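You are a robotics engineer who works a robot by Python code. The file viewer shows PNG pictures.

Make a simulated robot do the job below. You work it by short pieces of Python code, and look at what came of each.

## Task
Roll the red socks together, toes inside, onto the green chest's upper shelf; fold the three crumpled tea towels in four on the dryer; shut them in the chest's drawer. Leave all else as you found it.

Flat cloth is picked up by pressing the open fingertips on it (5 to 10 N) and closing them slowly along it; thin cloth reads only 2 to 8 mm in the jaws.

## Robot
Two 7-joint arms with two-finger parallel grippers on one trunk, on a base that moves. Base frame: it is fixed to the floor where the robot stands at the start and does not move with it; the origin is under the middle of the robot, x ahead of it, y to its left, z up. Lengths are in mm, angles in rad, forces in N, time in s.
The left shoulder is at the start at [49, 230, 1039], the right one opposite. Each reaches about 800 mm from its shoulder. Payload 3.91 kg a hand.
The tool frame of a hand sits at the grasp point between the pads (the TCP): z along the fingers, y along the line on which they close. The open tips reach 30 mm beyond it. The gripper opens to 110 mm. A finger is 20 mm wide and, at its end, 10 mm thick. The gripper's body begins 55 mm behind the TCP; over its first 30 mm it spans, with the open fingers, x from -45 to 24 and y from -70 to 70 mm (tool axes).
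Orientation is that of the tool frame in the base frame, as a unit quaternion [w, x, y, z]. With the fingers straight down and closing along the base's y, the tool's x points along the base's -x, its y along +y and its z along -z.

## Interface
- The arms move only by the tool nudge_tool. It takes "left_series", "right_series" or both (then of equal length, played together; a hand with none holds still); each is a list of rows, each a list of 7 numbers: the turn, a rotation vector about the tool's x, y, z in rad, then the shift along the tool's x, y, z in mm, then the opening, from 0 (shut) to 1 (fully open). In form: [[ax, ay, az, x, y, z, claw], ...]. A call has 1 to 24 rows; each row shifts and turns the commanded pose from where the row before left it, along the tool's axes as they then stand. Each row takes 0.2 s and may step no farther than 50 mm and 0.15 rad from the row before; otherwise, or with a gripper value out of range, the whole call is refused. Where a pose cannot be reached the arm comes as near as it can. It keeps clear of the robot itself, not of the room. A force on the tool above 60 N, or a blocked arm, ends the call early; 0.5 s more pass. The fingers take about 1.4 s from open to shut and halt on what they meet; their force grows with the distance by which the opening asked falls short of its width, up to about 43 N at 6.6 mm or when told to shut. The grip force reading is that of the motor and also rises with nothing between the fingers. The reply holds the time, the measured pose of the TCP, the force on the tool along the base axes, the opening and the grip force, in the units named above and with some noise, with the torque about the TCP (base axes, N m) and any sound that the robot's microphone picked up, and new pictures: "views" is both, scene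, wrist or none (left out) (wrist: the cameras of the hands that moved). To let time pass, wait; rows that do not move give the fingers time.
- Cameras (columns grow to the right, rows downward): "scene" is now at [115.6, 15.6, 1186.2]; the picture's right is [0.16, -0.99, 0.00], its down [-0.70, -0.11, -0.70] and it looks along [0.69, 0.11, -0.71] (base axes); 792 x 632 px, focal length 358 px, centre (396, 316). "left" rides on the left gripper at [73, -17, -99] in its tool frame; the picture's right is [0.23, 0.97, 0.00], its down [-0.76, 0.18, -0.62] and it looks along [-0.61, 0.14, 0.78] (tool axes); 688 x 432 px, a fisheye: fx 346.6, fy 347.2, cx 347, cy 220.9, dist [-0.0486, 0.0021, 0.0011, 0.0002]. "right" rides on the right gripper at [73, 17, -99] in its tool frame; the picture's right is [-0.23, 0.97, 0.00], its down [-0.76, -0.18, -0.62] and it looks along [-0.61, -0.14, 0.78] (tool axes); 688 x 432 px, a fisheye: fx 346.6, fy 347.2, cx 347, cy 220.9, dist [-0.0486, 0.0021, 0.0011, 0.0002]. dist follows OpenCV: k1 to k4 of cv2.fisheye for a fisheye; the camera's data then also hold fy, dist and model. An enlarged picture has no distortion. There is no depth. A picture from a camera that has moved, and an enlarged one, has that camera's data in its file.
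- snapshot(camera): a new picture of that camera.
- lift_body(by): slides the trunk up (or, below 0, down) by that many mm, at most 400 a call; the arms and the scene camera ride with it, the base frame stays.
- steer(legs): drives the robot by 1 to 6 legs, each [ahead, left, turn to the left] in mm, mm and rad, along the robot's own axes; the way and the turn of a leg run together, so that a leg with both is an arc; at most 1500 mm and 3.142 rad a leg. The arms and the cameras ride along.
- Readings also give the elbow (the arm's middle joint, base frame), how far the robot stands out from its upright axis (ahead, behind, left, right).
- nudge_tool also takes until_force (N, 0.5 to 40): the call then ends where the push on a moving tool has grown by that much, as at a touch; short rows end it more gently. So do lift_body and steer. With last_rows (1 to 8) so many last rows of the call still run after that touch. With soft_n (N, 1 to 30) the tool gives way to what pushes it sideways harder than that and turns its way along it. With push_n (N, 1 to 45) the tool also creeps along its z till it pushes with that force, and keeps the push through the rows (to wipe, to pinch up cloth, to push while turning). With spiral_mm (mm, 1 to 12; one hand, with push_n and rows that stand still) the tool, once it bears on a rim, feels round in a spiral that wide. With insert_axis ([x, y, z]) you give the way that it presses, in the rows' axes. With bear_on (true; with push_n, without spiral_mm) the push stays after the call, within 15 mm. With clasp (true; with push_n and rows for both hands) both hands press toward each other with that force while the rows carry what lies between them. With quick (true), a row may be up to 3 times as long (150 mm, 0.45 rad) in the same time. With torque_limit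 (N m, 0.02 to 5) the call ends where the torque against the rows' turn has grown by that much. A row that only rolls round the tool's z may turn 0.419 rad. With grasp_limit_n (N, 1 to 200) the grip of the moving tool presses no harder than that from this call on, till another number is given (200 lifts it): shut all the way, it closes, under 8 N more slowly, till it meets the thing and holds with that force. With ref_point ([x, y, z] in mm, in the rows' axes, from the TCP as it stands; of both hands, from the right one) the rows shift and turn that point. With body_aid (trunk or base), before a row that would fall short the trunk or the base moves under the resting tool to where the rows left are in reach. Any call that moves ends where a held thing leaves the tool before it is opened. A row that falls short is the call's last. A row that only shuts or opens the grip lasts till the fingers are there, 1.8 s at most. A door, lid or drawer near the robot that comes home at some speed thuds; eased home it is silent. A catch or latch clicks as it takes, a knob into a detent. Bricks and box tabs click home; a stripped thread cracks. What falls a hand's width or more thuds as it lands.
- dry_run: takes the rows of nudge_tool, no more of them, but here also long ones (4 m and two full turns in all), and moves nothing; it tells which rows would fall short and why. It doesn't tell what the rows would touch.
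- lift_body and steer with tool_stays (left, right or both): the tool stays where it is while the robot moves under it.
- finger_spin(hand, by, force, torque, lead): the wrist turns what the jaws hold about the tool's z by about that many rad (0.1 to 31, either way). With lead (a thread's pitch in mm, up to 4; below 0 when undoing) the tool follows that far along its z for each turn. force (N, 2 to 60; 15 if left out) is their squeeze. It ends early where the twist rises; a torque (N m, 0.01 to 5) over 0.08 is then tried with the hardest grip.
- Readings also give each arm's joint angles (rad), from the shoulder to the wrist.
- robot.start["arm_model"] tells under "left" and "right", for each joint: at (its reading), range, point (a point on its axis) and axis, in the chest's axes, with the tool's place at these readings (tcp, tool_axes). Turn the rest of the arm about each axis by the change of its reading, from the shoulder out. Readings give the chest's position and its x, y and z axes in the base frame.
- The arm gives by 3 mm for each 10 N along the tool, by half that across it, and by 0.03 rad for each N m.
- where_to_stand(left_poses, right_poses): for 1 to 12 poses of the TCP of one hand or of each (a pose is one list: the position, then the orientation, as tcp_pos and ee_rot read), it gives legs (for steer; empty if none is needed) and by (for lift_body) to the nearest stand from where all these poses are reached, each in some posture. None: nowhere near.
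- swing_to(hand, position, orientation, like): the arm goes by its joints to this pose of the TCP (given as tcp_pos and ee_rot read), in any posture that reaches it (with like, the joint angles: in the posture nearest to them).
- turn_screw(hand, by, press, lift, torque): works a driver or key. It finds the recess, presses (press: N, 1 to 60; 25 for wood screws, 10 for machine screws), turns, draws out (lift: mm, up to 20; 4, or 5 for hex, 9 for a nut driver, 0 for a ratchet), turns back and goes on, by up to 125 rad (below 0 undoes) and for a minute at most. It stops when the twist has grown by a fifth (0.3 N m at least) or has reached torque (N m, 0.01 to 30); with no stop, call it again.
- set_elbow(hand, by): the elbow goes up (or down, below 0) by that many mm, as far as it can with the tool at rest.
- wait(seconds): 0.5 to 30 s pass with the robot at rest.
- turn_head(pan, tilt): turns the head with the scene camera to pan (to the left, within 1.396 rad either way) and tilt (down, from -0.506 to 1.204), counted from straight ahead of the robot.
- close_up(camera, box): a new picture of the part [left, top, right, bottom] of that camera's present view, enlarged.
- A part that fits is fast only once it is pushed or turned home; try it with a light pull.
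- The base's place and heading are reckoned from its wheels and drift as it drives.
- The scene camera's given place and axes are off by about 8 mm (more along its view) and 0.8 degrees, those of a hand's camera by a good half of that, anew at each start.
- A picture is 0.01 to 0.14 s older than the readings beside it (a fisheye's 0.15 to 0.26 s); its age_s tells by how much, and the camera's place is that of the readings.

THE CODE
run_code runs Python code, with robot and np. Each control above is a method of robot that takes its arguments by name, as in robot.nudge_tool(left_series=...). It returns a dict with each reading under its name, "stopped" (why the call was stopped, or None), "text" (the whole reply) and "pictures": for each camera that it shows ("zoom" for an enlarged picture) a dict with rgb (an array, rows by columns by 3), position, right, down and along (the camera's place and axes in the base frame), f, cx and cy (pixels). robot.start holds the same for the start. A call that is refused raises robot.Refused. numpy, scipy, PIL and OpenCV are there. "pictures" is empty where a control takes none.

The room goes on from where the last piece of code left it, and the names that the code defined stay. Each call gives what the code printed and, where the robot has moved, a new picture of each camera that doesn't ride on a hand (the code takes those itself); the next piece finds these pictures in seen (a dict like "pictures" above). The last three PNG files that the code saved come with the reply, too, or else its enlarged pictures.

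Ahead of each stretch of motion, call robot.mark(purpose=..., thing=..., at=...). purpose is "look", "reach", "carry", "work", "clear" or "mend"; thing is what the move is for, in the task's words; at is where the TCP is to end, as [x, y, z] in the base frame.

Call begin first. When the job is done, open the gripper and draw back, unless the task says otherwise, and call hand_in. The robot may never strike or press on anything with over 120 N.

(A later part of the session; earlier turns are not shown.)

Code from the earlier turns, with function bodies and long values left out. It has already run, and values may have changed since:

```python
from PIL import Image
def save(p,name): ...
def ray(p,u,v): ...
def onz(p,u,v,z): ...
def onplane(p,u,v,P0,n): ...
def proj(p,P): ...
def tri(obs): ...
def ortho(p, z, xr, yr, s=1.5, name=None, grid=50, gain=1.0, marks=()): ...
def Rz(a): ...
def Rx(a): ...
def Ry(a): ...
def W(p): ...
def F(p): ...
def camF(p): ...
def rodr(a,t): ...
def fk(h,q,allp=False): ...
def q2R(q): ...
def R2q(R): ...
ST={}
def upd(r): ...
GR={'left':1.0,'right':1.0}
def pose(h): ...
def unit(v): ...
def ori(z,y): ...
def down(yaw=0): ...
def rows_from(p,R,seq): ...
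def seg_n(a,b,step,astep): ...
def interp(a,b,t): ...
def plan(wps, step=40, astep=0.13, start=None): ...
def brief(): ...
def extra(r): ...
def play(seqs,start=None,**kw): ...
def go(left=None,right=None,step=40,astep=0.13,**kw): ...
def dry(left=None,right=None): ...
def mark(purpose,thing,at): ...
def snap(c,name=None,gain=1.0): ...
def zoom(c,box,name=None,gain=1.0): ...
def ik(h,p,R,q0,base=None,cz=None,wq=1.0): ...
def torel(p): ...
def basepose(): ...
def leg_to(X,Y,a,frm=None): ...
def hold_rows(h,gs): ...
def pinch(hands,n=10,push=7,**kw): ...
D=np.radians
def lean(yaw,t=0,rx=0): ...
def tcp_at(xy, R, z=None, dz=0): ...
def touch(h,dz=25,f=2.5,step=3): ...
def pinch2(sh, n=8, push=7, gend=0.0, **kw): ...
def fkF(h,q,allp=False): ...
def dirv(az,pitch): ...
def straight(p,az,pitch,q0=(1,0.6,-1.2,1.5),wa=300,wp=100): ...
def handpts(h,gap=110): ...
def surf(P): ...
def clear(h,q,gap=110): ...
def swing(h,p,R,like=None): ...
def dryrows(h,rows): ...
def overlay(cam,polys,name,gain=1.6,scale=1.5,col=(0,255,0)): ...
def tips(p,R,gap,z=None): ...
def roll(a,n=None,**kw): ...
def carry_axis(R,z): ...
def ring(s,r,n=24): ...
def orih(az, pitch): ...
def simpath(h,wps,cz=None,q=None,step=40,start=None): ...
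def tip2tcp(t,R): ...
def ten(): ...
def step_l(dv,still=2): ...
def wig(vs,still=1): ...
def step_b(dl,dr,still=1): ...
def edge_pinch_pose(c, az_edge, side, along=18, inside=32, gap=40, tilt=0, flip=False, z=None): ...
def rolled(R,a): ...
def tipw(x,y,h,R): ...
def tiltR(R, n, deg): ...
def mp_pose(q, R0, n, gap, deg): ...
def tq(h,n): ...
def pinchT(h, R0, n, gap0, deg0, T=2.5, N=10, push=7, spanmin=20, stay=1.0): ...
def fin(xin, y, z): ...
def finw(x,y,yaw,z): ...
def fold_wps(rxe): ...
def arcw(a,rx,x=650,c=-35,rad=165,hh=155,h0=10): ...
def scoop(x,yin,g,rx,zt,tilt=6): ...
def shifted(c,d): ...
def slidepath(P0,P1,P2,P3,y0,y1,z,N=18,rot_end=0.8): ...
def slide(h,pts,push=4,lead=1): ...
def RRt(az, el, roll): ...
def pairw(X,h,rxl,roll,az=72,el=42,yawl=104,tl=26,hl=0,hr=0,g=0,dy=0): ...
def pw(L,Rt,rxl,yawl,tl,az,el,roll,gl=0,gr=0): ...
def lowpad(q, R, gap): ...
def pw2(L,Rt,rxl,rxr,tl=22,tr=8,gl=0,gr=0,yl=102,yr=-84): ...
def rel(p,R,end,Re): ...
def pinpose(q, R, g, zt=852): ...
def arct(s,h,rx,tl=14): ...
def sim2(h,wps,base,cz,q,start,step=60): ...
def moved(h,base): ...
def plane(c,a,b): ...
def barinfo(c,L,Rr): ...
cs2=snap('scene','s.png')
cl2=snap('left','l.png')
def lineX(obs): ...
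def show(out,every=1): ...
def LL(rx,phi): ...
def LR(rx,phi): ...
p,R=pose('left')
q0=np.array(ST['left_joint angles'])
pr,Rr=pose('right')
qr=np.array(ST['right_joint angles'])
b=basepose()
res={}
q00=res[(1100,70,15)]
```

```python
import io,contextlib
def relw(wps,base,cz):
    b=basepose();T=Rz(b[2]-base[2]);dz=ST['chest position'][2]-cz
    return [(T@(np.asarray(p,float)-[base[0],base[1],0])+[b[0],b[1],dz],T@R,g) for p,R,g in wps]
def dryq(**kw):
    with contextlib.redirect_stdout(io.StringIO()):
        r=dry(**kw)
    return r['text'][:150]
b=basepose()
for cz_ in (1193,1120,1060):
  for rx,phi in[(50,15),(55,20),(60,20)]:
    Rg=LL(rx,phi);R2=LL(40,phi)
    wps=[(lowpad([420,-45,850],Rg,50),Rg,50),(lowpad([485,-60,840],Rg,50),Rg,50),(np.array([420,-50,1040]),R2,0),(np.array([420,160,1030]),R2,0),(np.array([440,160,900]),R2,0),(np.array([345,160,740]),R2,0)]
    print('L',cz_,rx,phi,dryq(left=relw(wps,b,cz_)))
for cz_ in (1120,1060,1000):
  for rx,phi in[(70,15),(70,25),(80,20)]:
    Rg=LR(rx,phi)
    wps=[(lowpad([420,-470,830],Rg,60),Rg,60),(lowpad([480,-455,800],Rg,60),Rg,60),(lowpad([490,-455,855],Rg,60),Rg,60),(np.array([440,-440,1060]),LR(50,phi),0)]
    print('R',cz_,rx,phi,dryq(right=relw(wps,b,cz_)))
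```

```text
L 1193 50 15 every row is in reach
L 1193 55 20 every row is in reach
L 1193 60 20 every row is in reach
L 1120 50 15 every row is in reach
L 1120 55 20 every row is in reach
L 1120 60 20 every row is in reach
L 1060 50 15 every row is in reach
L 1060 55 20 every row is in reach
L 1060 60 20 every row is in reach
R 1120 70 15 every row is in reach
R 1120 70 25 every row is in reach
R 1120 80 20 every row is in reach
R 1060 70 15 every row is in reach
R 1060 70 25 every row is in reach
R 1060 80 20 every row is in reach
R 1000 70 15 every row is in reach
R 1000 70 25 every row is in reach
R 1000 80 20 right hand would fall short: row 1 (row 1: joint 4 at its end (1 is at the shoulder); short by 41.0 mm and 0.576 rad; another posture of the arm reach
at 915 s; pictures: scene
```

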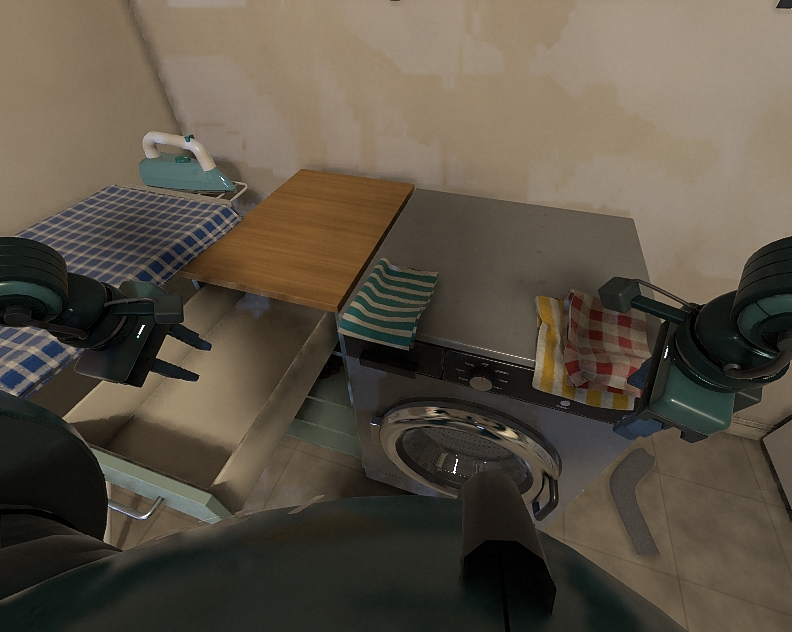

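```python
Rg=LL(58,18)
pg=lowpad([488,-62,838],Rg,55)
mark('reach','teal tea towel',pg)
wps=[(np.array([330,40,925.]),lean(90,12,42),45),(lowpad([425,-46,833],Rg,55),Rg,55)]
r=dry(left=wps)
if r['text'].startswith('every'):
    go(left=wps)
    brief()
    cl=snap('left','l.png',1.2)
    z2=zoom('scene',[270,240,480,410],'z2.png',1.4)
```

```text
every row is in reach
  > left joints allow a turn about the tool's z of: [1.92, -2.094]
  > stops so far: 2
left p [415.75 -37.29 871.9 ] z [0.81, -0.31, -0.5] y [-0.53, 0.0, -0.85] F [-0.65  0.86  0.2 ] gap 109.6 gf 0.2 q [-0.1, 0.72, -0.36, 2.09, -2.86, 0.66, -0.98]
right p [ 342.12 -426.02 1005.6 ] z [0.22, 0.02, -0.98] y [0.94, -0.26, 0.21] F [-0.1   0.39  0.  ] gap 54.5 gf 0.1 q [1.1, 0.85, -1.06, 2.26, -1.93, 1.79, -0.07]
t 917.1 base [ -42.67 -243.56] -0.008 chest z 1193.0 stopped None
at 917 s; pictures: scene, l.png, z2.png
```

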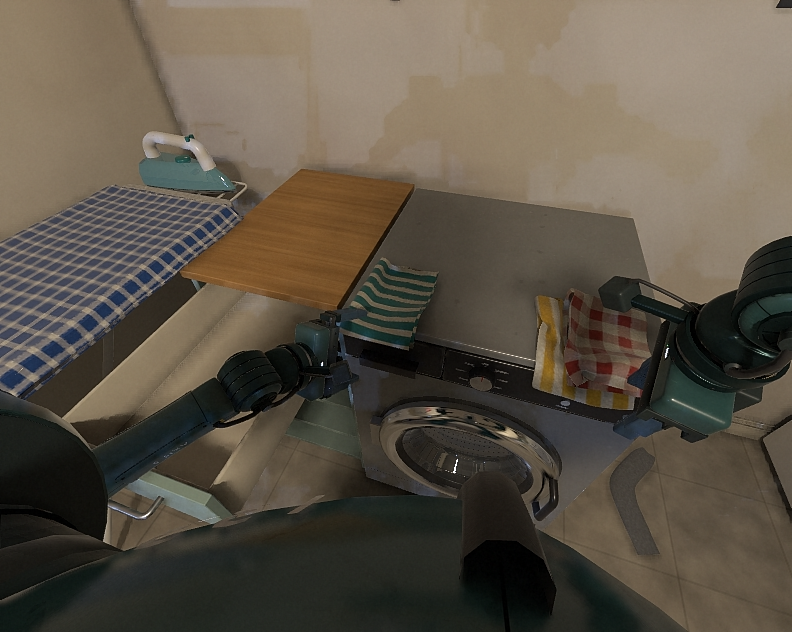

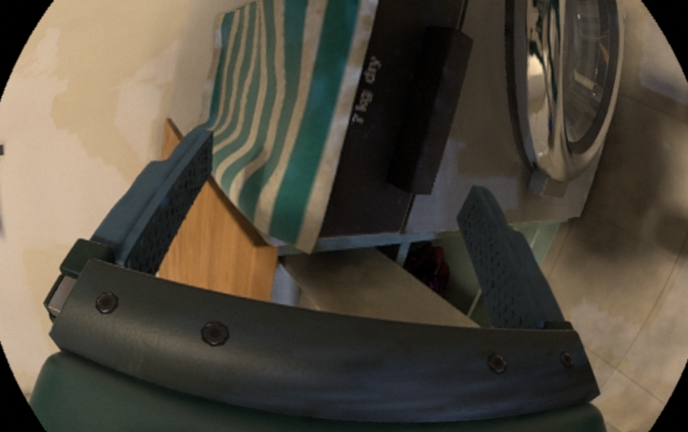

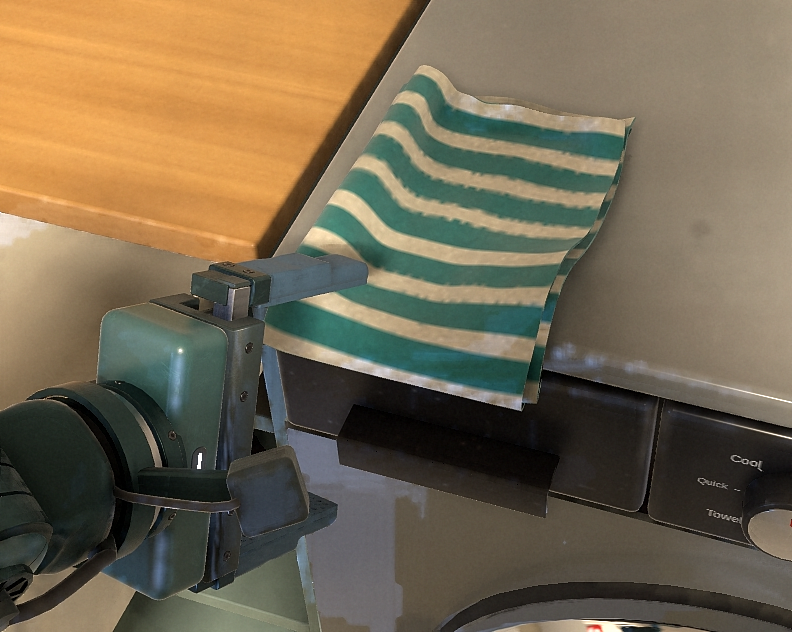

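```python
print(GR)
def lineY(obs):
    A=[];b=[]
    for p,u,v in obs:
        d=ray(p,u,v);o=np.array(p['position']);n=np.array([-d[2],d[0]]);n/=np.linalg.norm(n);A.append(n);b.append(n@o[[0,2]])
    x,res,_,_=np.linalg.lstsq(np.array(A),np.array(b),rcond=None);return x,np.array(A)@x-np.array(b)
print('fold',lineY([(cl,312,252),(cl,346,125),(cl,378,5),(z2,522,408),(z2,400,378),(z2,275,347)]))
print('corner',tri([(cl,312,252),(cs2,337.5,333)]))
print('tray handle top front',lineY([(cl,412,190),(cl,452,30),(z2,338,437),(z2,547,487)]))
print('panel bottom',lineY([(cl,408,228),(cl,465,12),(z2,290,428),(z2,640,512)]))
print('dryer edge',[onz(z2,u,v,851) for u,v in[(560,362),(780,405)]])
for u,v in[(312,252),(346,125),(378,5)]: print(onplane(cl,u,v,[460,0,0],[1,0,0]))
Image.fromarray(np.clip(cl['rgb']*1.6,0,255).astype(np.uint8)).resize((1376,864),Image.BICUBIC).save('l.png')
```

```text
{'left': 55.0, 'right': 0.5}
fold (array([458.84, 848.84]), array([-3.06,  0.7 ,  2.75,  0.72, -0.08, -1.05]))
corner (array([453.43,   1.87, 856.03]), [1.0304656875843212, 1.0304656875843456])
tray handle top front (array([465.63, 779.94]), array([-0.45,  0.47,  0.2 , -0.22]))
panel bottom (array([496.32, 733.65]), array([-1.42,  1.71,  0.21, -0.49]))
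dryer edge [array([ 488.98, -140.07,  851.  ]), array([ 492.69, -245.67,  851.  ])]
[460.     4.6  851.76]
[460.   -63.45 847.1 ]
[ 460.   -127.4   844.49]
at 917 s; pictures: l.png
```

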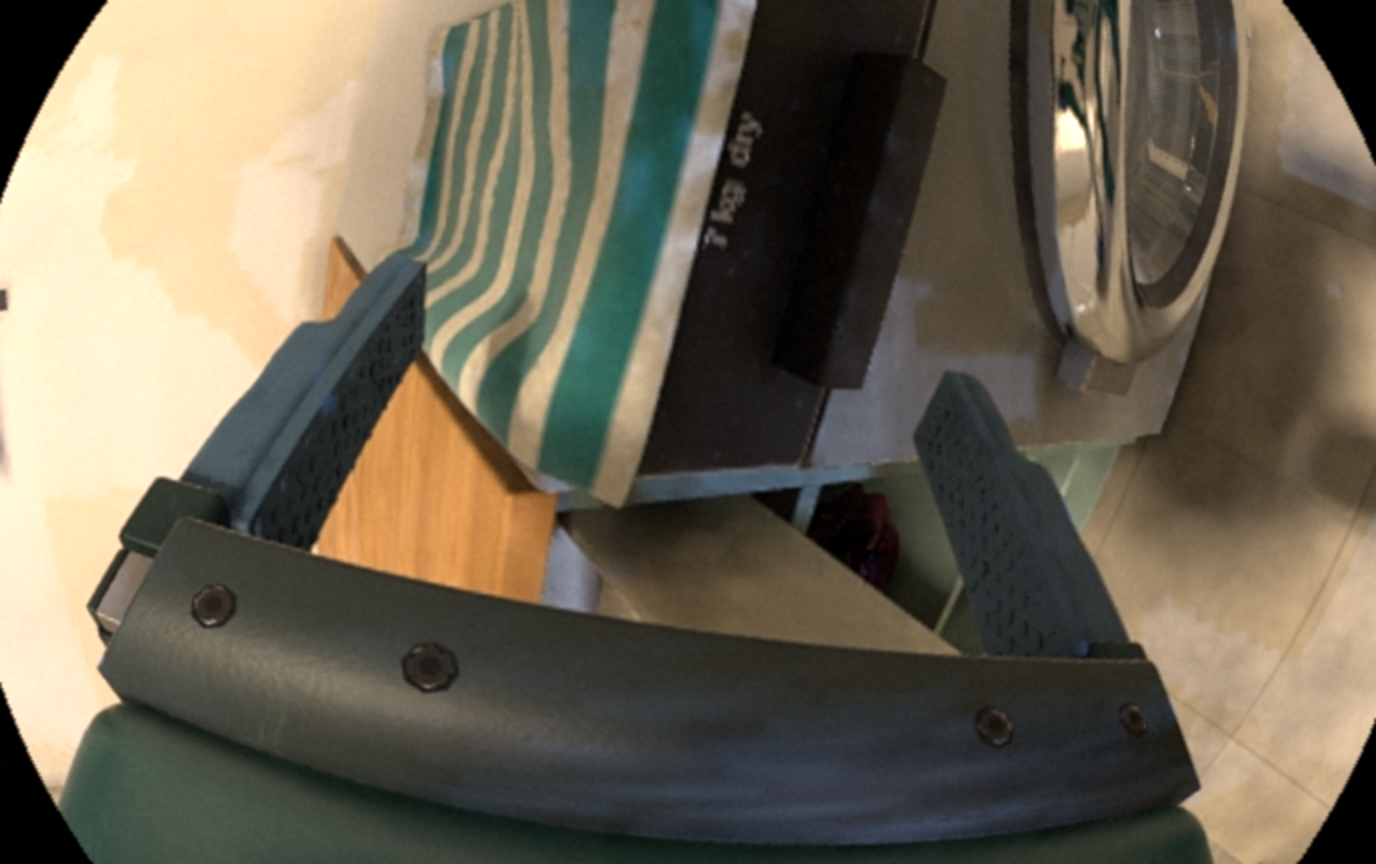

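```python
GR['left']=1.0
G=lambda mm:mm/110
Rg=LL(58,18)
wps=[(lowpad([455,-55,818],Rg,85),Rg,G(85)),(lowpad([483,-63,823],Rg,70),Rg,G(70)),(lowpad([485,-63,840],Rg,55),Rg,G(55)),(lowpad([489,-64,858],Rg,36),Rg,G(36)),(lowpad([489,-64,859],Rg,20),Rg,G(20))]
mark('reach','teal tea towel',lowpad([489,-64,859],Rg,4))
r=dry(left=wps)
if r['text'].startswith('every'):
    go(left=wps,step=18,grasp_limit_n=200)
    brief()
    cl=snap('left','l.png',1.4)
    z2=zoom('scene',[270,240,480,410],'z2.png',1.4)
```

```text
every row is in reach
  > left joints allow a turn about the tool's z of: [2.094, -1.745]
  > stops so far: 2
left p [469.74 -54.49 882.5 ] z [0.81, -0.31, -0.5] y [-0.53, -0.0, -0.85] F [-0.28  0.65  0.1 ] gap 20.3 gf 0.1 q [0.11, 0.61, -0.41, 1.96, -2.77, 0.74, -1.09]
right p [ 342.12 -426.02 1005.4 ] z [0.22, 0.02, -0.98] y [0.94, -0.26, 0.2] F [-0.24  0.14 -0.1 ] gap 54.5 gf 0.1 q [1.1, 0.85, -1.05, 2.26, -1.92, 1.79, -0.07]
t 919.2 base [ -42.67 -243.56] -0.008 chest z 1192.5 stopped None
at 919 s; pictures: scene, l.png, z2.png
```

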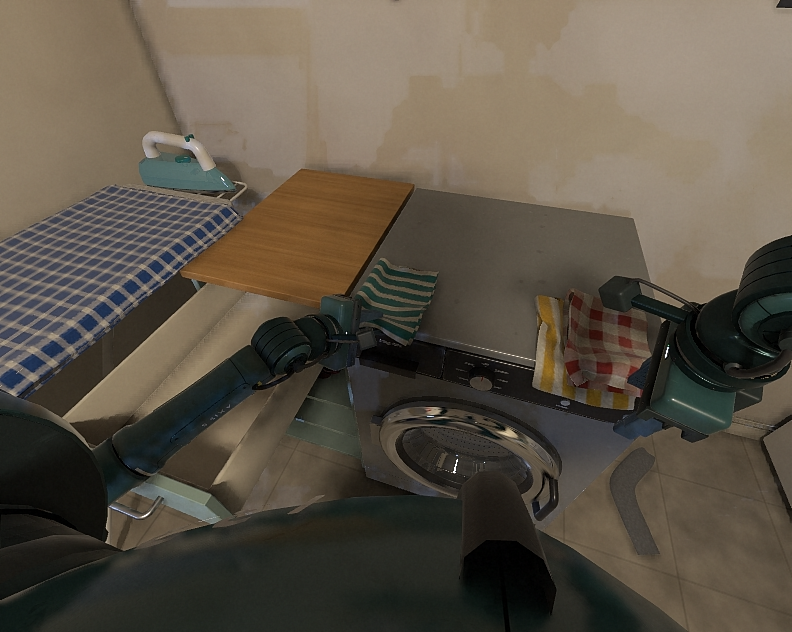

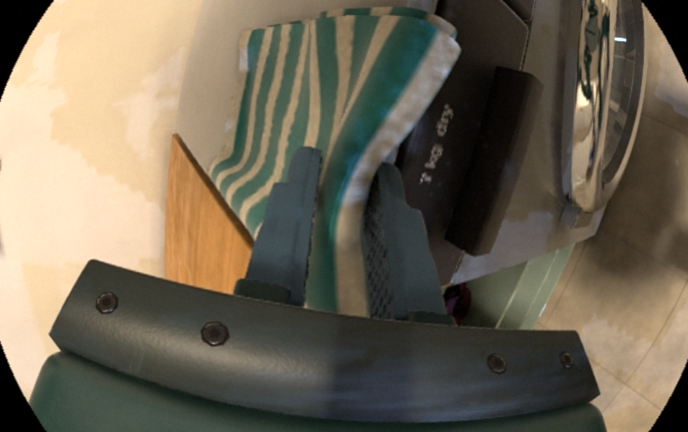

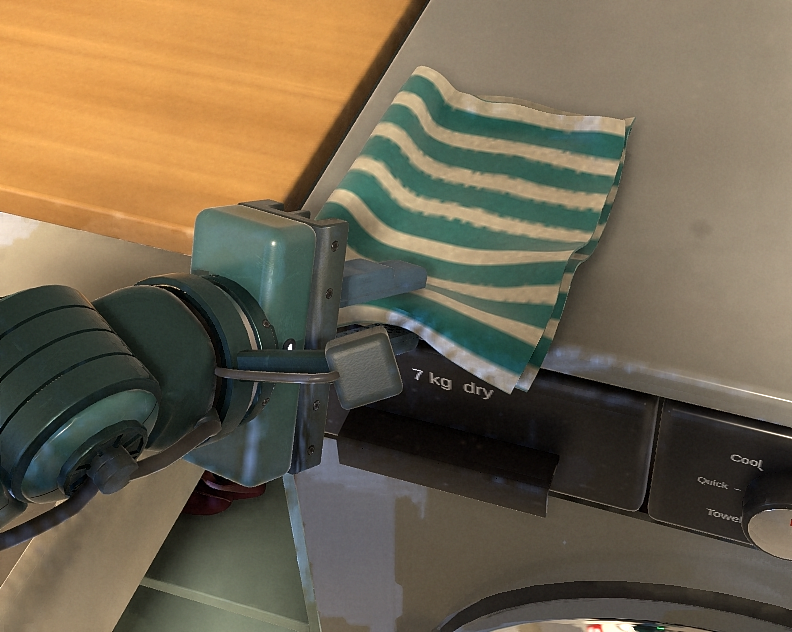

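```python
def tipP(q,R): return np.asarray(q,float)-R@np.array([0,0,30.])
go(left=[(lowpad([492,-65,861],Rg,4),Rg,0)])
hold_rows('left',[0,0])
print('gap',ST['left_finger_gap'],ST['left_grip_force'])
R1=LL(46,18)
mark('carry','teal tea towel',tipP([370,160,715],LL(42,18)))
go(left=[(tipP([490,-64,915],R1),R1,0)],step=20)
brief()
cl=snap('left','l.png',1.4)
z2=zoom('scene',[270,220,480,390],'z2.png',1.4)
```

```text
> left joints allow a turn about the tool's z of: [2.094, -1.745]
  > stops so far: 2
gap 11.3 39.6
  > left joints allow a turn about the tool's z of: [3.316, -2.094]
  > stops so far: 2
left p [469.6  -54.32 935.2 ] z [0.68, -0.31, -0.66] y [-0.7, -0.0, -0.72] F [ 0.12  0.34 -0.2 ] gap 11.6 gf 38.9 q [0.32, 0.66, -0.42, 2.03, -2.54, 1.13, -1.04]
right p [ 342.15 -426.12 1005.3 ] z [0.22, 0.02, -0.98] y [0.94, -0.26, 0.2] F [-0.08  0.29  0.2 ] gap 54.5 gf 0.0 q [1.1, 0.85, -1.06, 2.26, -1.92, 1.79, -0.07]
t 921.5 base [ -42.67 -243.56] -0.008 chest z 1192.5 stopped None
at 922 s; pictures: scene, l.png, z2.png
```

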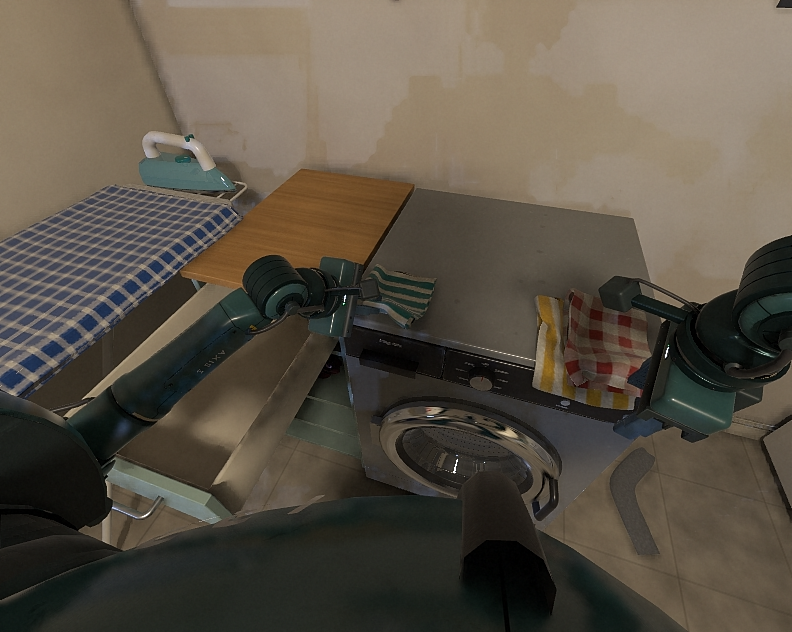

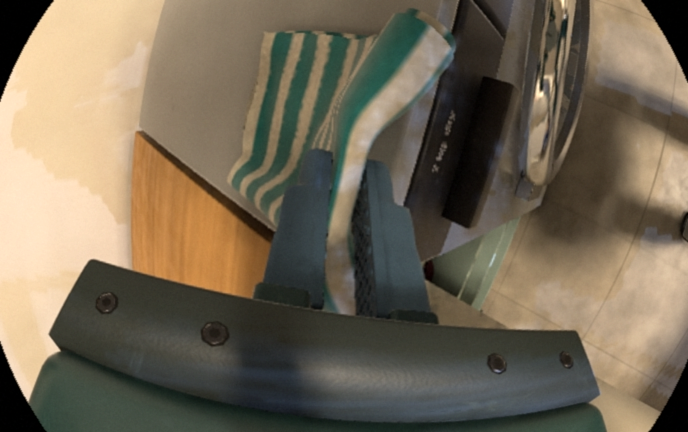

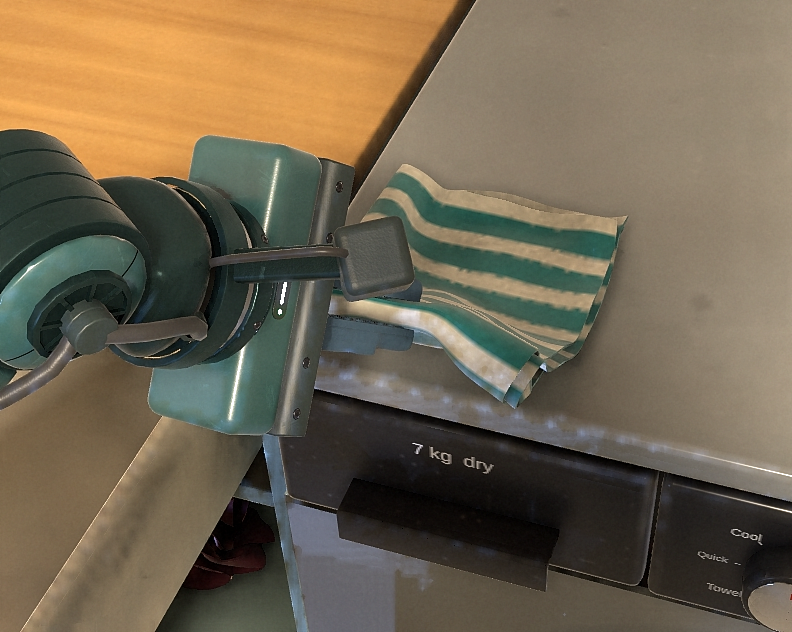

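```python
R2=LL(34,18)
wps=[(tipP([478,-62,985],LL(38,18)),LL(38,18),0),(tipP([450,-50,1050],R2),R2,0),(tipP([432,20,1060],R2),R2,0),(tipP([430,120,1040],R2),R2,0),(tipP([432,160,1005],R2),R2,0)]
r=dry(left=wps)
if r['text'].startswith('every'):
    go(left=wps,step=26)
    brief()
    cl=snap('left','l.png',1.4)
    z2=zoom('scene',[160,170,400,400],'z2.png',1.4)
```

```text
every row is in reach
  > left joints allow a turn about the tool's z of: [1.571, -4.712]
  > stops so far: 2
left p [ 415.95  170.04 1026.7 ] z [0.53, -0.31, -0.79] y [-0.83, -0.0, -0.56] F [ 0.05 -0.19 -0.3 ] gap 11.6 gf 39.5 q [0.15, 0.93, 0.32, 1.88, -1.86, 1.54, -1.5]
right p [ 342.1  -425.93 1005.5 ] z [0.22, 0.02, -0.98] y [0.94, -0.26, 0.2] F [-0.08  0.29  0.2 ] gap 54.5 gf 0.0 q [1.1, 0.85, -1.06, 2.26, -1.93, 1.79, -0.07]
t 925.1 base [ -42.67 -243.56] -0.008 chest z 1193.3 stopped None
at 926 s; pictures: scene, l.png, z2.png
```

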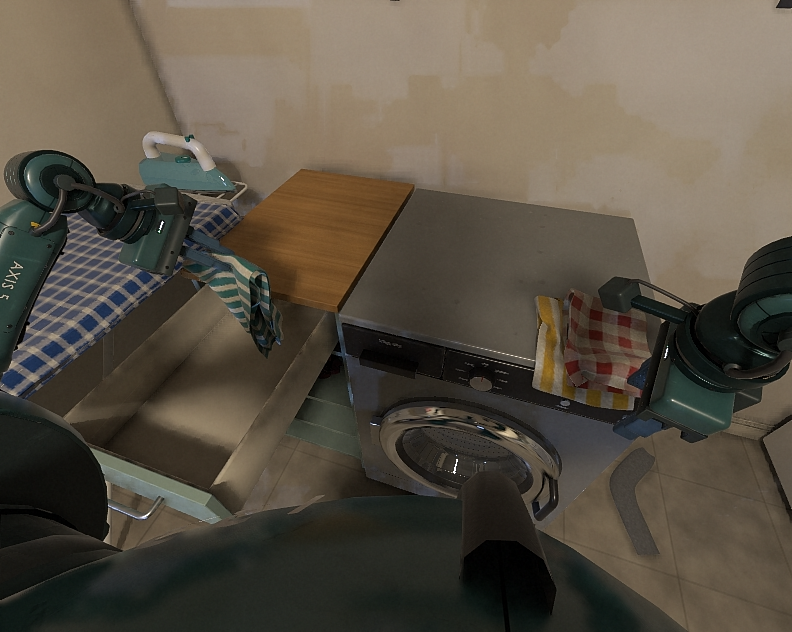

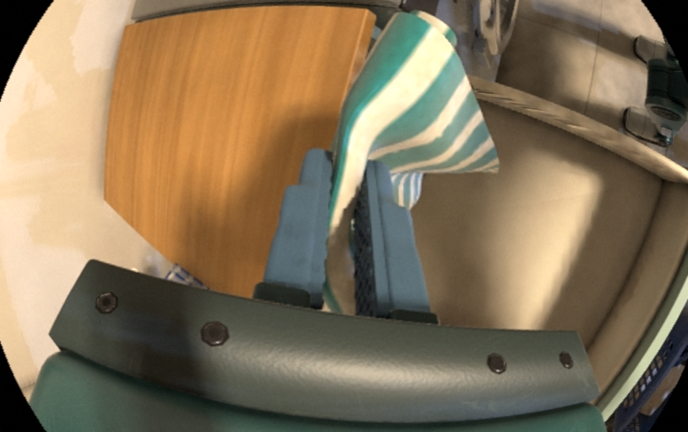

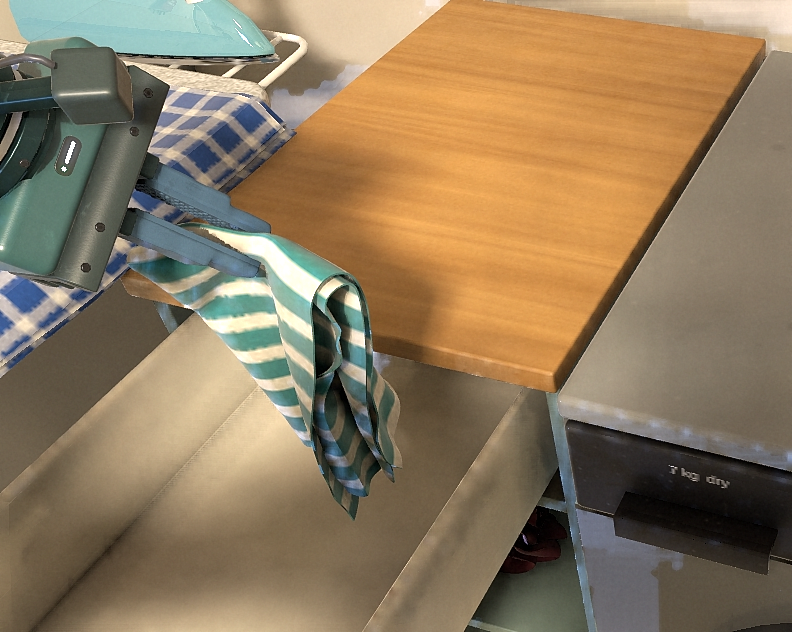

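```python
print(tri([(cl,498,171),(z2,354,520)]))
print(tri([(cl,420,200),(z2,402,467)]),tri([(cl,420,200),(z2,368,494)]))
print('fold -Y corner',tri([(cl,415,13),(z2,345,275)]))
for Y in (100,130,160,190,230):
    print(Y,[np.round(onplane(z2,u,v,[0,Y,0],[0,1,0])).tolist() for u,v in[(354,520),(368,494),(394,482),(402,467),(400,405)]])
z3=zoom('scene',[200,250,310,370],'z3.png',1.8)
z4=zoom('left',[330,0,560,230],'z4.png',1.3)
```

```text
(array([392.19, 148.58, 791.57]), [13.414458417979457, 13.414458417979468])
(array([494.06, 209.91, 704.93]), [31.04566521807618, 31.045665218076188]) (array([492.44, 231.53, 670.27]), [14.160261221161983, 14.160261221162001])
fold -Y corner (array([ 416.2 ,   89.43, 1007.71]), [0.23435933837826067, 0.2343593383782827])
100 [[366.0, 100.0, 851.0], [384.0, 100.0, 855.0], [409.0, 100.0, 838.0], [421.0, 100.0, 840.0], [438.0, 100.0, 883.0]]
130 [[393.0, 130.0, 806.0], [414.0, 130.0, 810.0], [441.0, 130.0, 791.0], [453.0, 130.0, 794.0], [472.0, 130.0, 840.0]]
160 [[421.0, 160.0, 760.0], [443.0, 160.0, 764.0], [472.0, 160.0, 744.0], [486.0, 160.0, 747.0], [506.0, 160.0, 798.0]]
190 [[448.0, 190.0, 714.0], [472.0, 190.0, 719.0], [503.0, 190.0, 697.0], [518.0, 190.0, 700.0], [540.0, 190.0, 755.0]]
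230 [[485.0, 230.0, 653.0], [511.0, 230.0, 659.0], [545.0, 230.0, 635.0], [562.0, 230.0, 638.0], [585.0, 230.0, 698.0]]
at 928 s; pictures: z3.png, z4.png
```

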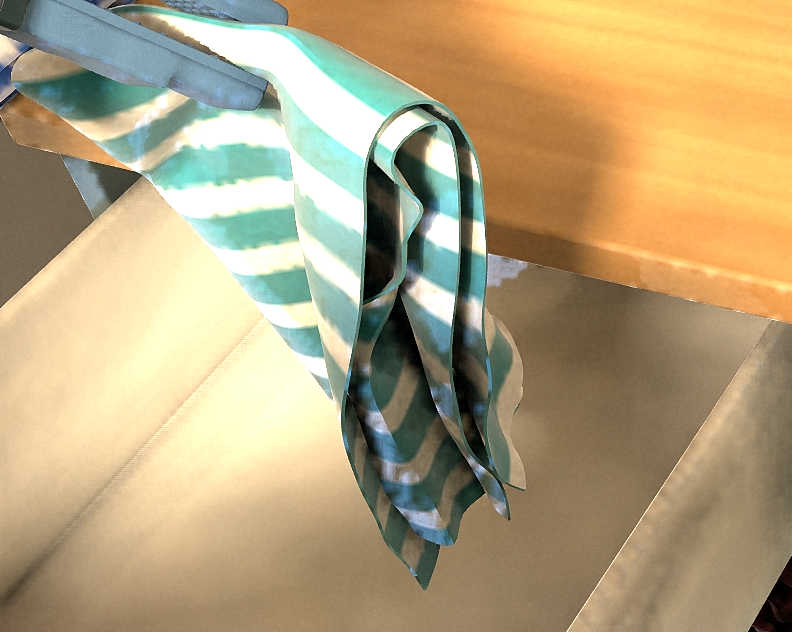

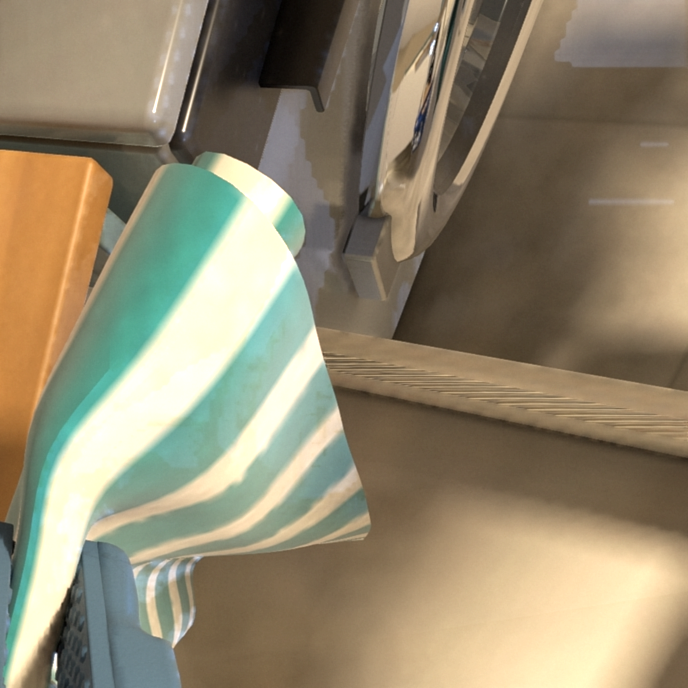

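```python
R3=LL(32,18)
wps=[(tipP([468,168,955],R2),R2,0),(tipP([488,170,920],R2),R2,0),(tipP([484,170,906],R2),R2,0),(tipP([462,170,893],R2),R2,0),(tipP([432,170,872],R2),R2,0),(tipP([405,170,845],R2),R2,0)]
full=wps+[(tipP([355,170,785],R3),R3,0),(tipP([322,170,745],LL(30,18)),LL(30,18),0),(tipP([308,170,700],LL(28,18)),LL(28,18),0)]
r=dry(left=full)
for p_,R_,g_ in full[-3:]:
    H=handpts('left',60)@R_.T+p_;print(np.round(H[H[:,0].argmin()]),np.round(H[H[:,1].argmin()]))
if r['text'].startswith('every'):
    go(left=wps,step=16)
    brief()
    cl=snap('left','l.png',1.3)
    z2=zoom('scene',[170,250,370,440],'z2.png',1.6)
```

```text
every row is in reach
[219. 190. 866.] [300. 113. 944.]
[189. 190. 831.] [273. 113. 906.]
[178. 190. 790.] [265. 113. 862.]
  > left joints allow a turn about the tool's z of: [1.222, -5.411]
  > stops so far: 2
left p [388.72 179.72 869.2 ] z [0.53, -0.31, -0.79] y [-0.83, -0.0, -0.56] F [-0.1   0.39 -0.1 ] gap 11.6 gf 39.9 q [-0.18, 0.77, 0.33, 1.78, -1.96, 1.22, -1.77]
right p [ 342.24 -426.1  1005.4 ] z [0.22, 0.02, -0.98] y [0.94, -0.26, 0.2] F [-0.13  0.48  0.  ] gap 54.5 gf 0.0 q [1.1, 0.85, -1.05, 2.26, -1.92, 1.79, -0.07]
t 931.4 base [ -42.67 -243.56] -0.008 chest z 1192.5 stopped None
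at 932 s; pictures: scene, l.png, z2.png
```

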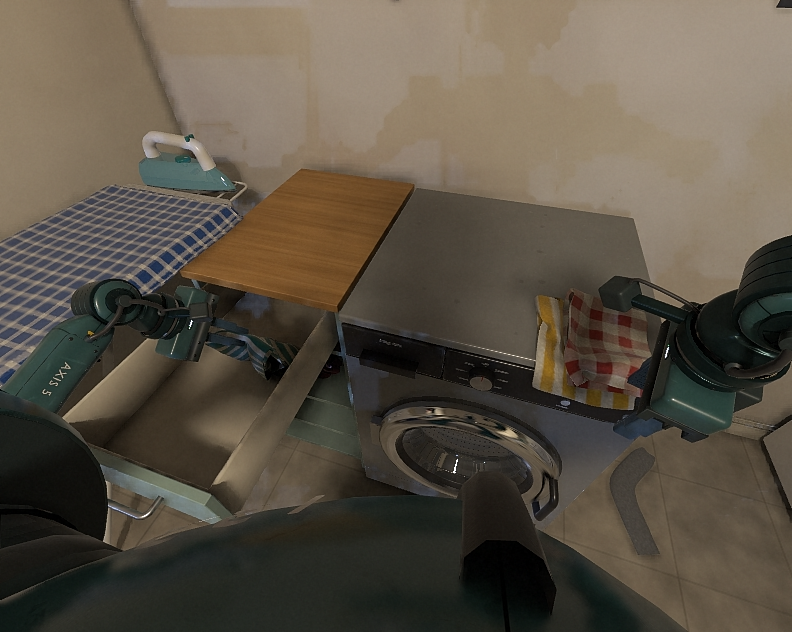

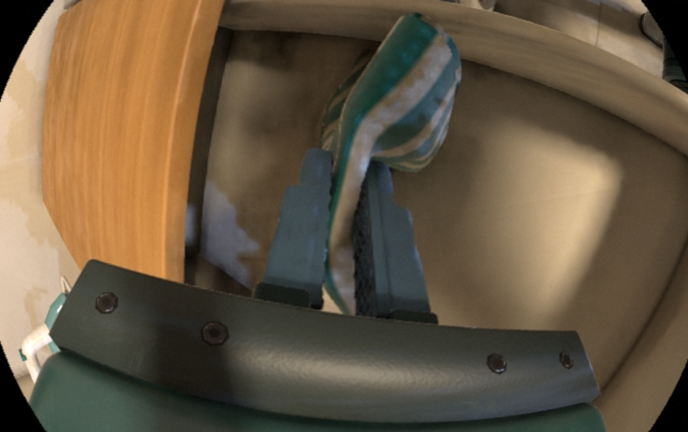

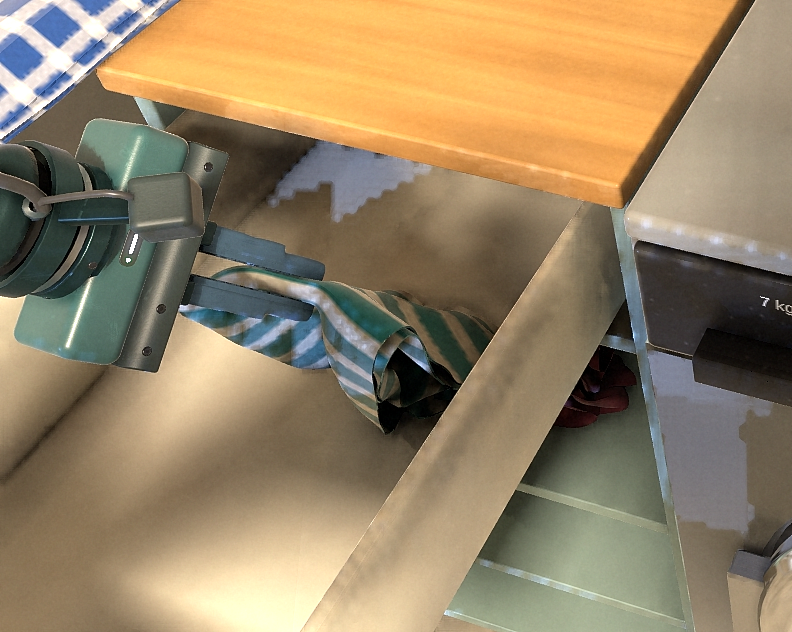

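```python
wps=[(tipP([368,172,820],R3),R3,0),(tipP([335,174,790],LL(30,18)),LL(30,18),0),(tipP([314,175,760],LL(28,18)),LL(28,18),0)]
go(left=wps,step=16)
brief()
cl=snap('left','l.png',1.3)
z2=zoom('scene',[140,280,340,470],'z2.png',1.6)
```

```text
> left joints allow a turn about the tool's z of: [1.222, -5.585]
  > stops so far: 2
left p [300.49 184.01 785.8 ] z [0.45, -0.31, -0.84] y [-0.88, 0.0, -0.47] F [0.19 0.05 0.3 ] gap 11.6 gf 39.4 q [-0.46, 0.66, 0.41, 1.79, -1.97, 1.14, -1.92]
right p [ 342.15 -426.12 1005.4 ] z [0.22, 0.02, -0.98] y [0.94, -0.26, 0.2] F [-0.3   0.33 -0.1 ] gap 54.5 gf 0.0 q [1.1, 0.85, -1.06, 2.26, -1.93, 1.79, -0.07]
t 933.9 base [ -42.67 -243.56] -0.008 chest z 1193.1 stopped None
at 934 s; pictures: scene, l.png, z2.png
```

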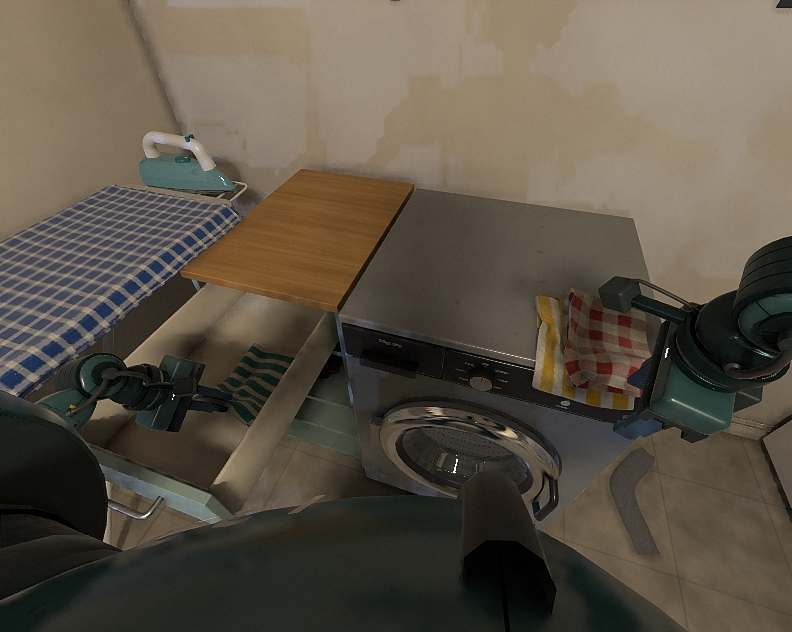

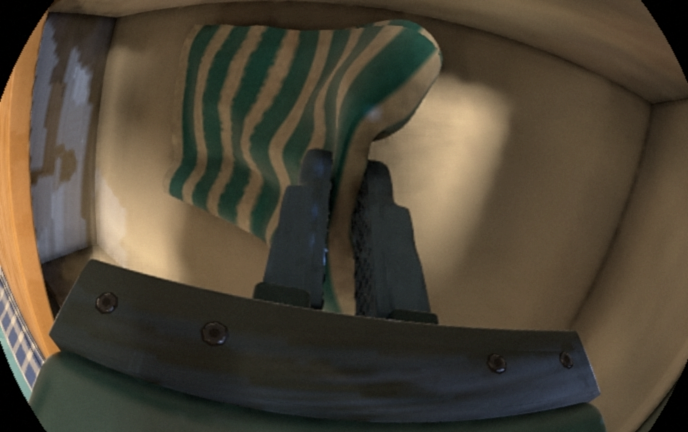

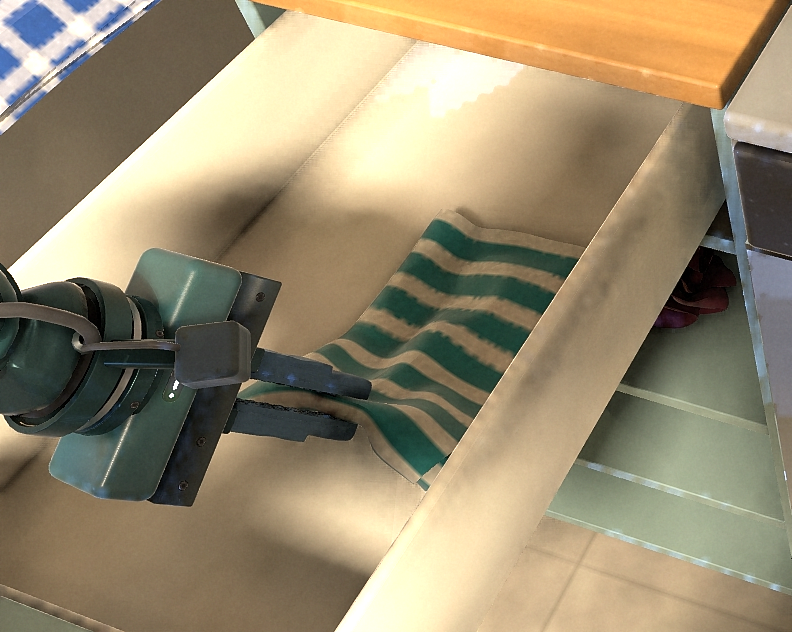

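```python
print(tri([(cl,170,190),(z2,445,208)]))
print(cl['position'])
for zz in (680,690,700): print(zz,[np.round(onz(cl,u,v,zz)).tolist() for u,v in[(115,17),(652,103),(570,330),(93,248),(193,26),(170,190),(500,38)]])
p,R=pose('left');H=handpts('left',12)@R.T+p;print(H[H[:,0].argmin()])
```

```text
(array([486.78, 241.56, 712.23]), [2.8327257213536896, 2.8327257213536354])
[260.57 145.25 896.3 ]
680 [[721.0, 67.0, 680.0], [154.0, 82.0, 680.0], [155.0, 248.0, 680.0], [752.0, 423.0, 680.0], [531.0, 96.0, 680.0], [530.0, 262.0, 680.0], [267.0, 81.0, 680.0]]
690 [[700.0, 71.0, 690.0], [159.0, 85.0, 690.0], [160.0, 243.0, 690.0], [729.0, 410.0, 690.0], [518.0, 98.0, 690.0], [517.0, 257.0, 690.0], [266.0, 84.0, 690.0]]
700 [[679.0, 75.0, 700.0], [164.0, 88.0, 700.0], [165.0, 238.0, 700.0], [706.0, 397.0, 700.0], [506.0, 101.0, 700.0], [505.0, 251.0, 700.0], [266.0, 87.0, 700.0]]
[184.34 195.04 850.97]
at 934 s; pictures: none, as the robot has not moved
```

```python
R4=LL(28,18)
go(left=[(tipP([311,174,729],R4),R4,0)],step=12,until_force=4)
print(ST['stopped'],pose('left')[0],F(ST['left_ft_force']))
if not ST['stopped']:
    mark('clear','teal tea towel',tipP([312,174,742],R4))
    go(left=[(tipP([311,174,730],R4),R4,G(20)),(tipP([311,174,733],R4),R4,G(36)),(tipP([311,174,736],R4),R4,G(52)),(tipP([311,174,739],R4),R4,G(68)),(tipP([311,174,742],R4),R4,G(82)),(tipP([311,174,742],R4),R4,G(82))])
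brief()
cl=snap('left','l.png',1.3)
z2=zoom('scene',[140,280,340,470],'z2.png',1.6)
```

```text
> left joints allow a turn about the tool's z of: [1.047, -5.76]
  > stops so far: 2
None [297.53 182.7  753.5 ] [0.17 0.15 0.3 ]
  > left joints allow a turn about the tool's z of: [1.047, -5.585]
  > stops so far: 2
left p [297.75 184.21 767.9 ] z [0.45, -0.31, -0.84] y [-0.88, -0.01, -0.47] F [-0.03  0.1   0.2 ] gap 81.8 gf 0.1 q [-0.45, 0.63, 0.39, 1.74, -1.97, 1.11, -1.96]
right p [ 342.15 -426.12 1005.4 ] z [0.22, 0.02, -0.98] y [0.94, -0.26, 0.2] F [-0.45  0.5  -0.3 ] gap 54.5 gf 0.0 q [1.1, 0.85, -1.06, 2.26, -1.92, 1.79, -0.07]
t 937.3 base [ -42.67 -243.56] -0.008 chest z 1192.7 stopped None
at 937 s; pictures: scene, l.png, z2.png
```

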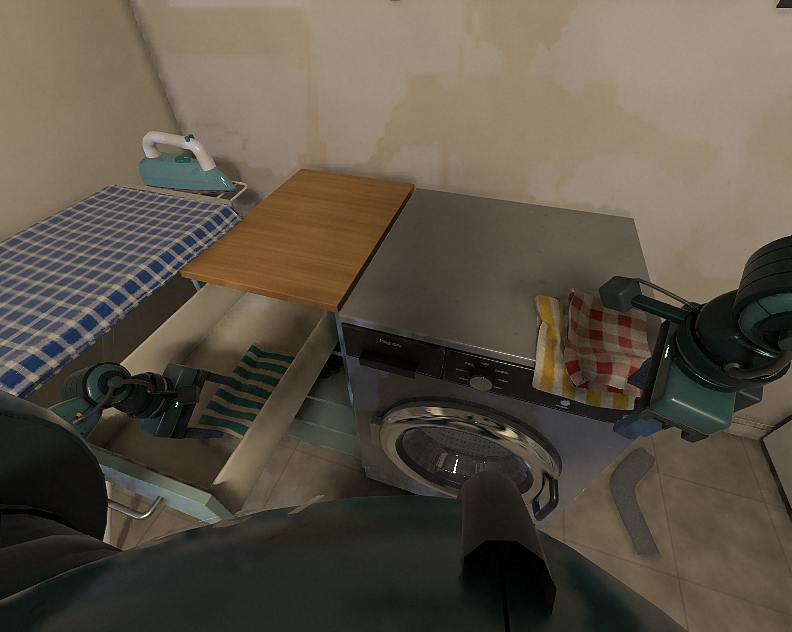

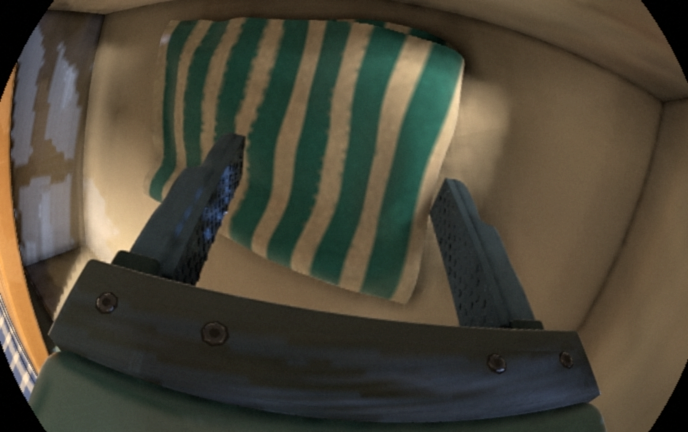

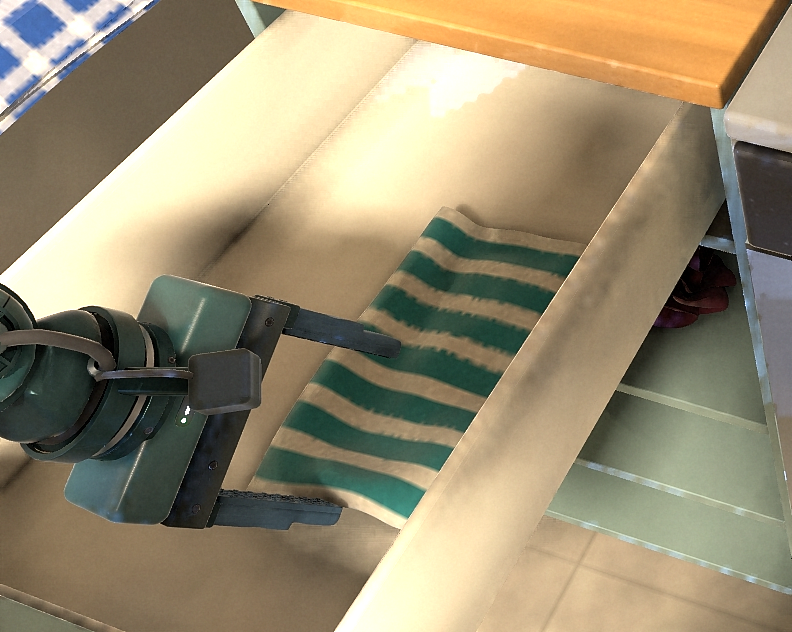

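```python
print('table leg foot',onz(cl2,610,228,0),'table corner',[onz(cl2,600,395,z) for z in(700,750)])
b=basepose()
for cz_ in (1193,1150,1110):
  for rx,phi in[(70,20),(75,20),(80,20),(75,25)]:
    Rg=LR(rx,phi)
    wps=[(lowpad([415,-480,830],Rg,80),Rg,.7),(lowpad([480,-450,800],Rg,80),Rg,.7),(lowpad([490,-450,858],Rg,20),Rg,.2),(tipP([470,-445,980],LR(55,phi)),LR(55,phi),0),(tipP([440,-430,1065],LR(45,phi)),LR(45,phi),0)]
    print('R',cz_,rx,phi,dryq(right=relw(wps,b,cz_)))
```

```text
table leg foot [-455.22  271.02    0.  ] table corner [array([-232.32,  394.31,  700.  ]), array([-168.65,  351.76,  750.  ])]
R 1193 70 20 every row is in reach
R 1193 75 20 every row is in reach
R 1193 80 20 right hand would fall short: row 1 (row 1: joint 5 at its end (1 is at the shoulder); short by 74.0 mm and 0.611 rad; another posture of the arm reach
R 1193 75 25 every row is in reach
R 1150 70 20 every row is in reach
R 1150 75 20 every row is in reach
R 1150 80 20 every row is in reach
R 1150 75 25 every row is in reach
R 1110 70 20 every row is in reach
R 1110 75 20 every row is in reach
R 1110 80 20 every row is in reach
R 1110 75 25 every row is in reach
at 937 s; pictures: scene
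```

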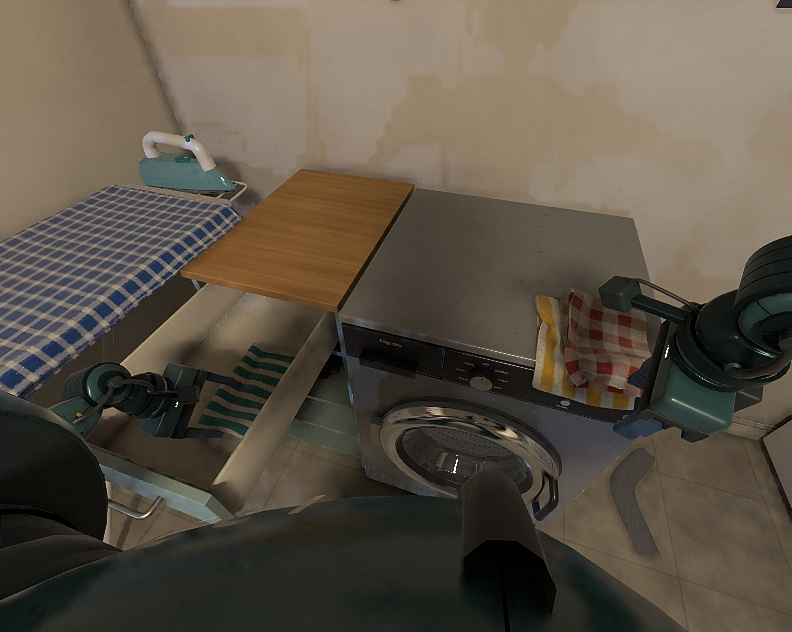

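```python
Rs=LR(73,20)
pl,Rl=pose('left');pr,Rr=pose('right')
pre=lowpad([418,-474,812],Rs,80)
mark('reach','red and yellow tea towels',lowpad([490,-450,858],Rs,10))
i1=interp((pr,Rr,.5),(pre,Rs,G(80)),0.12);i2=interp((pr,Rr,.5),(pre,Rs,G(80)),0.35)
L=[(pl+[-6,0,18],R4,G(82)),(pl+[-14,-5,75],R4,G(82)),(np.array([262,105,985.]),LL(28,18),G(60))]
Rw=[i1,i2,(pre,Rs,G(80))]
r=dry(left=L,right=Rw)
if r['text'].startswith('every'):
    go(left=L,right=Rw,step=30)
    brief()
    cr=snap('right','r.png',1.4)
    z2=zoom('scene',[500,260,700,440],'z2.png',1.4)
```

```text
every row is in reach
  > left joints allow a turn about the tool's z of: [1.571, -4.538]
  > right joints allow a turn about the tool's z of: [2.269, -1.745]
  > stops so far: 2
left p [261.29 104.34 984.7 ] z [0.45, -0.31, -0.84] y [-0.88, 0.0, -0.47] F [ 0.29  0.08 -0.1 ] gap 60.0 gf 0.1 q [-0.57, 0.79, 0.78, 2.43, -1.8, 1.52, -1.35]
right p [ 402.73 -484.11  858.2 ] z [0.9, 0.34, -0.27] y [0.29, -0.0, 0.96] F [-0.55  0.89  0.9 ] gap 80.6 gf 0.1 q [-0.3, 0.58, -0.18, 1.98, -2.63, 0.24, -1.49]
t 941.4 base [ -42.67 -243.56] -0.008 chest z 1192.9 stopped None
at 941 s; pictures: scene, r.png, z2.png
```

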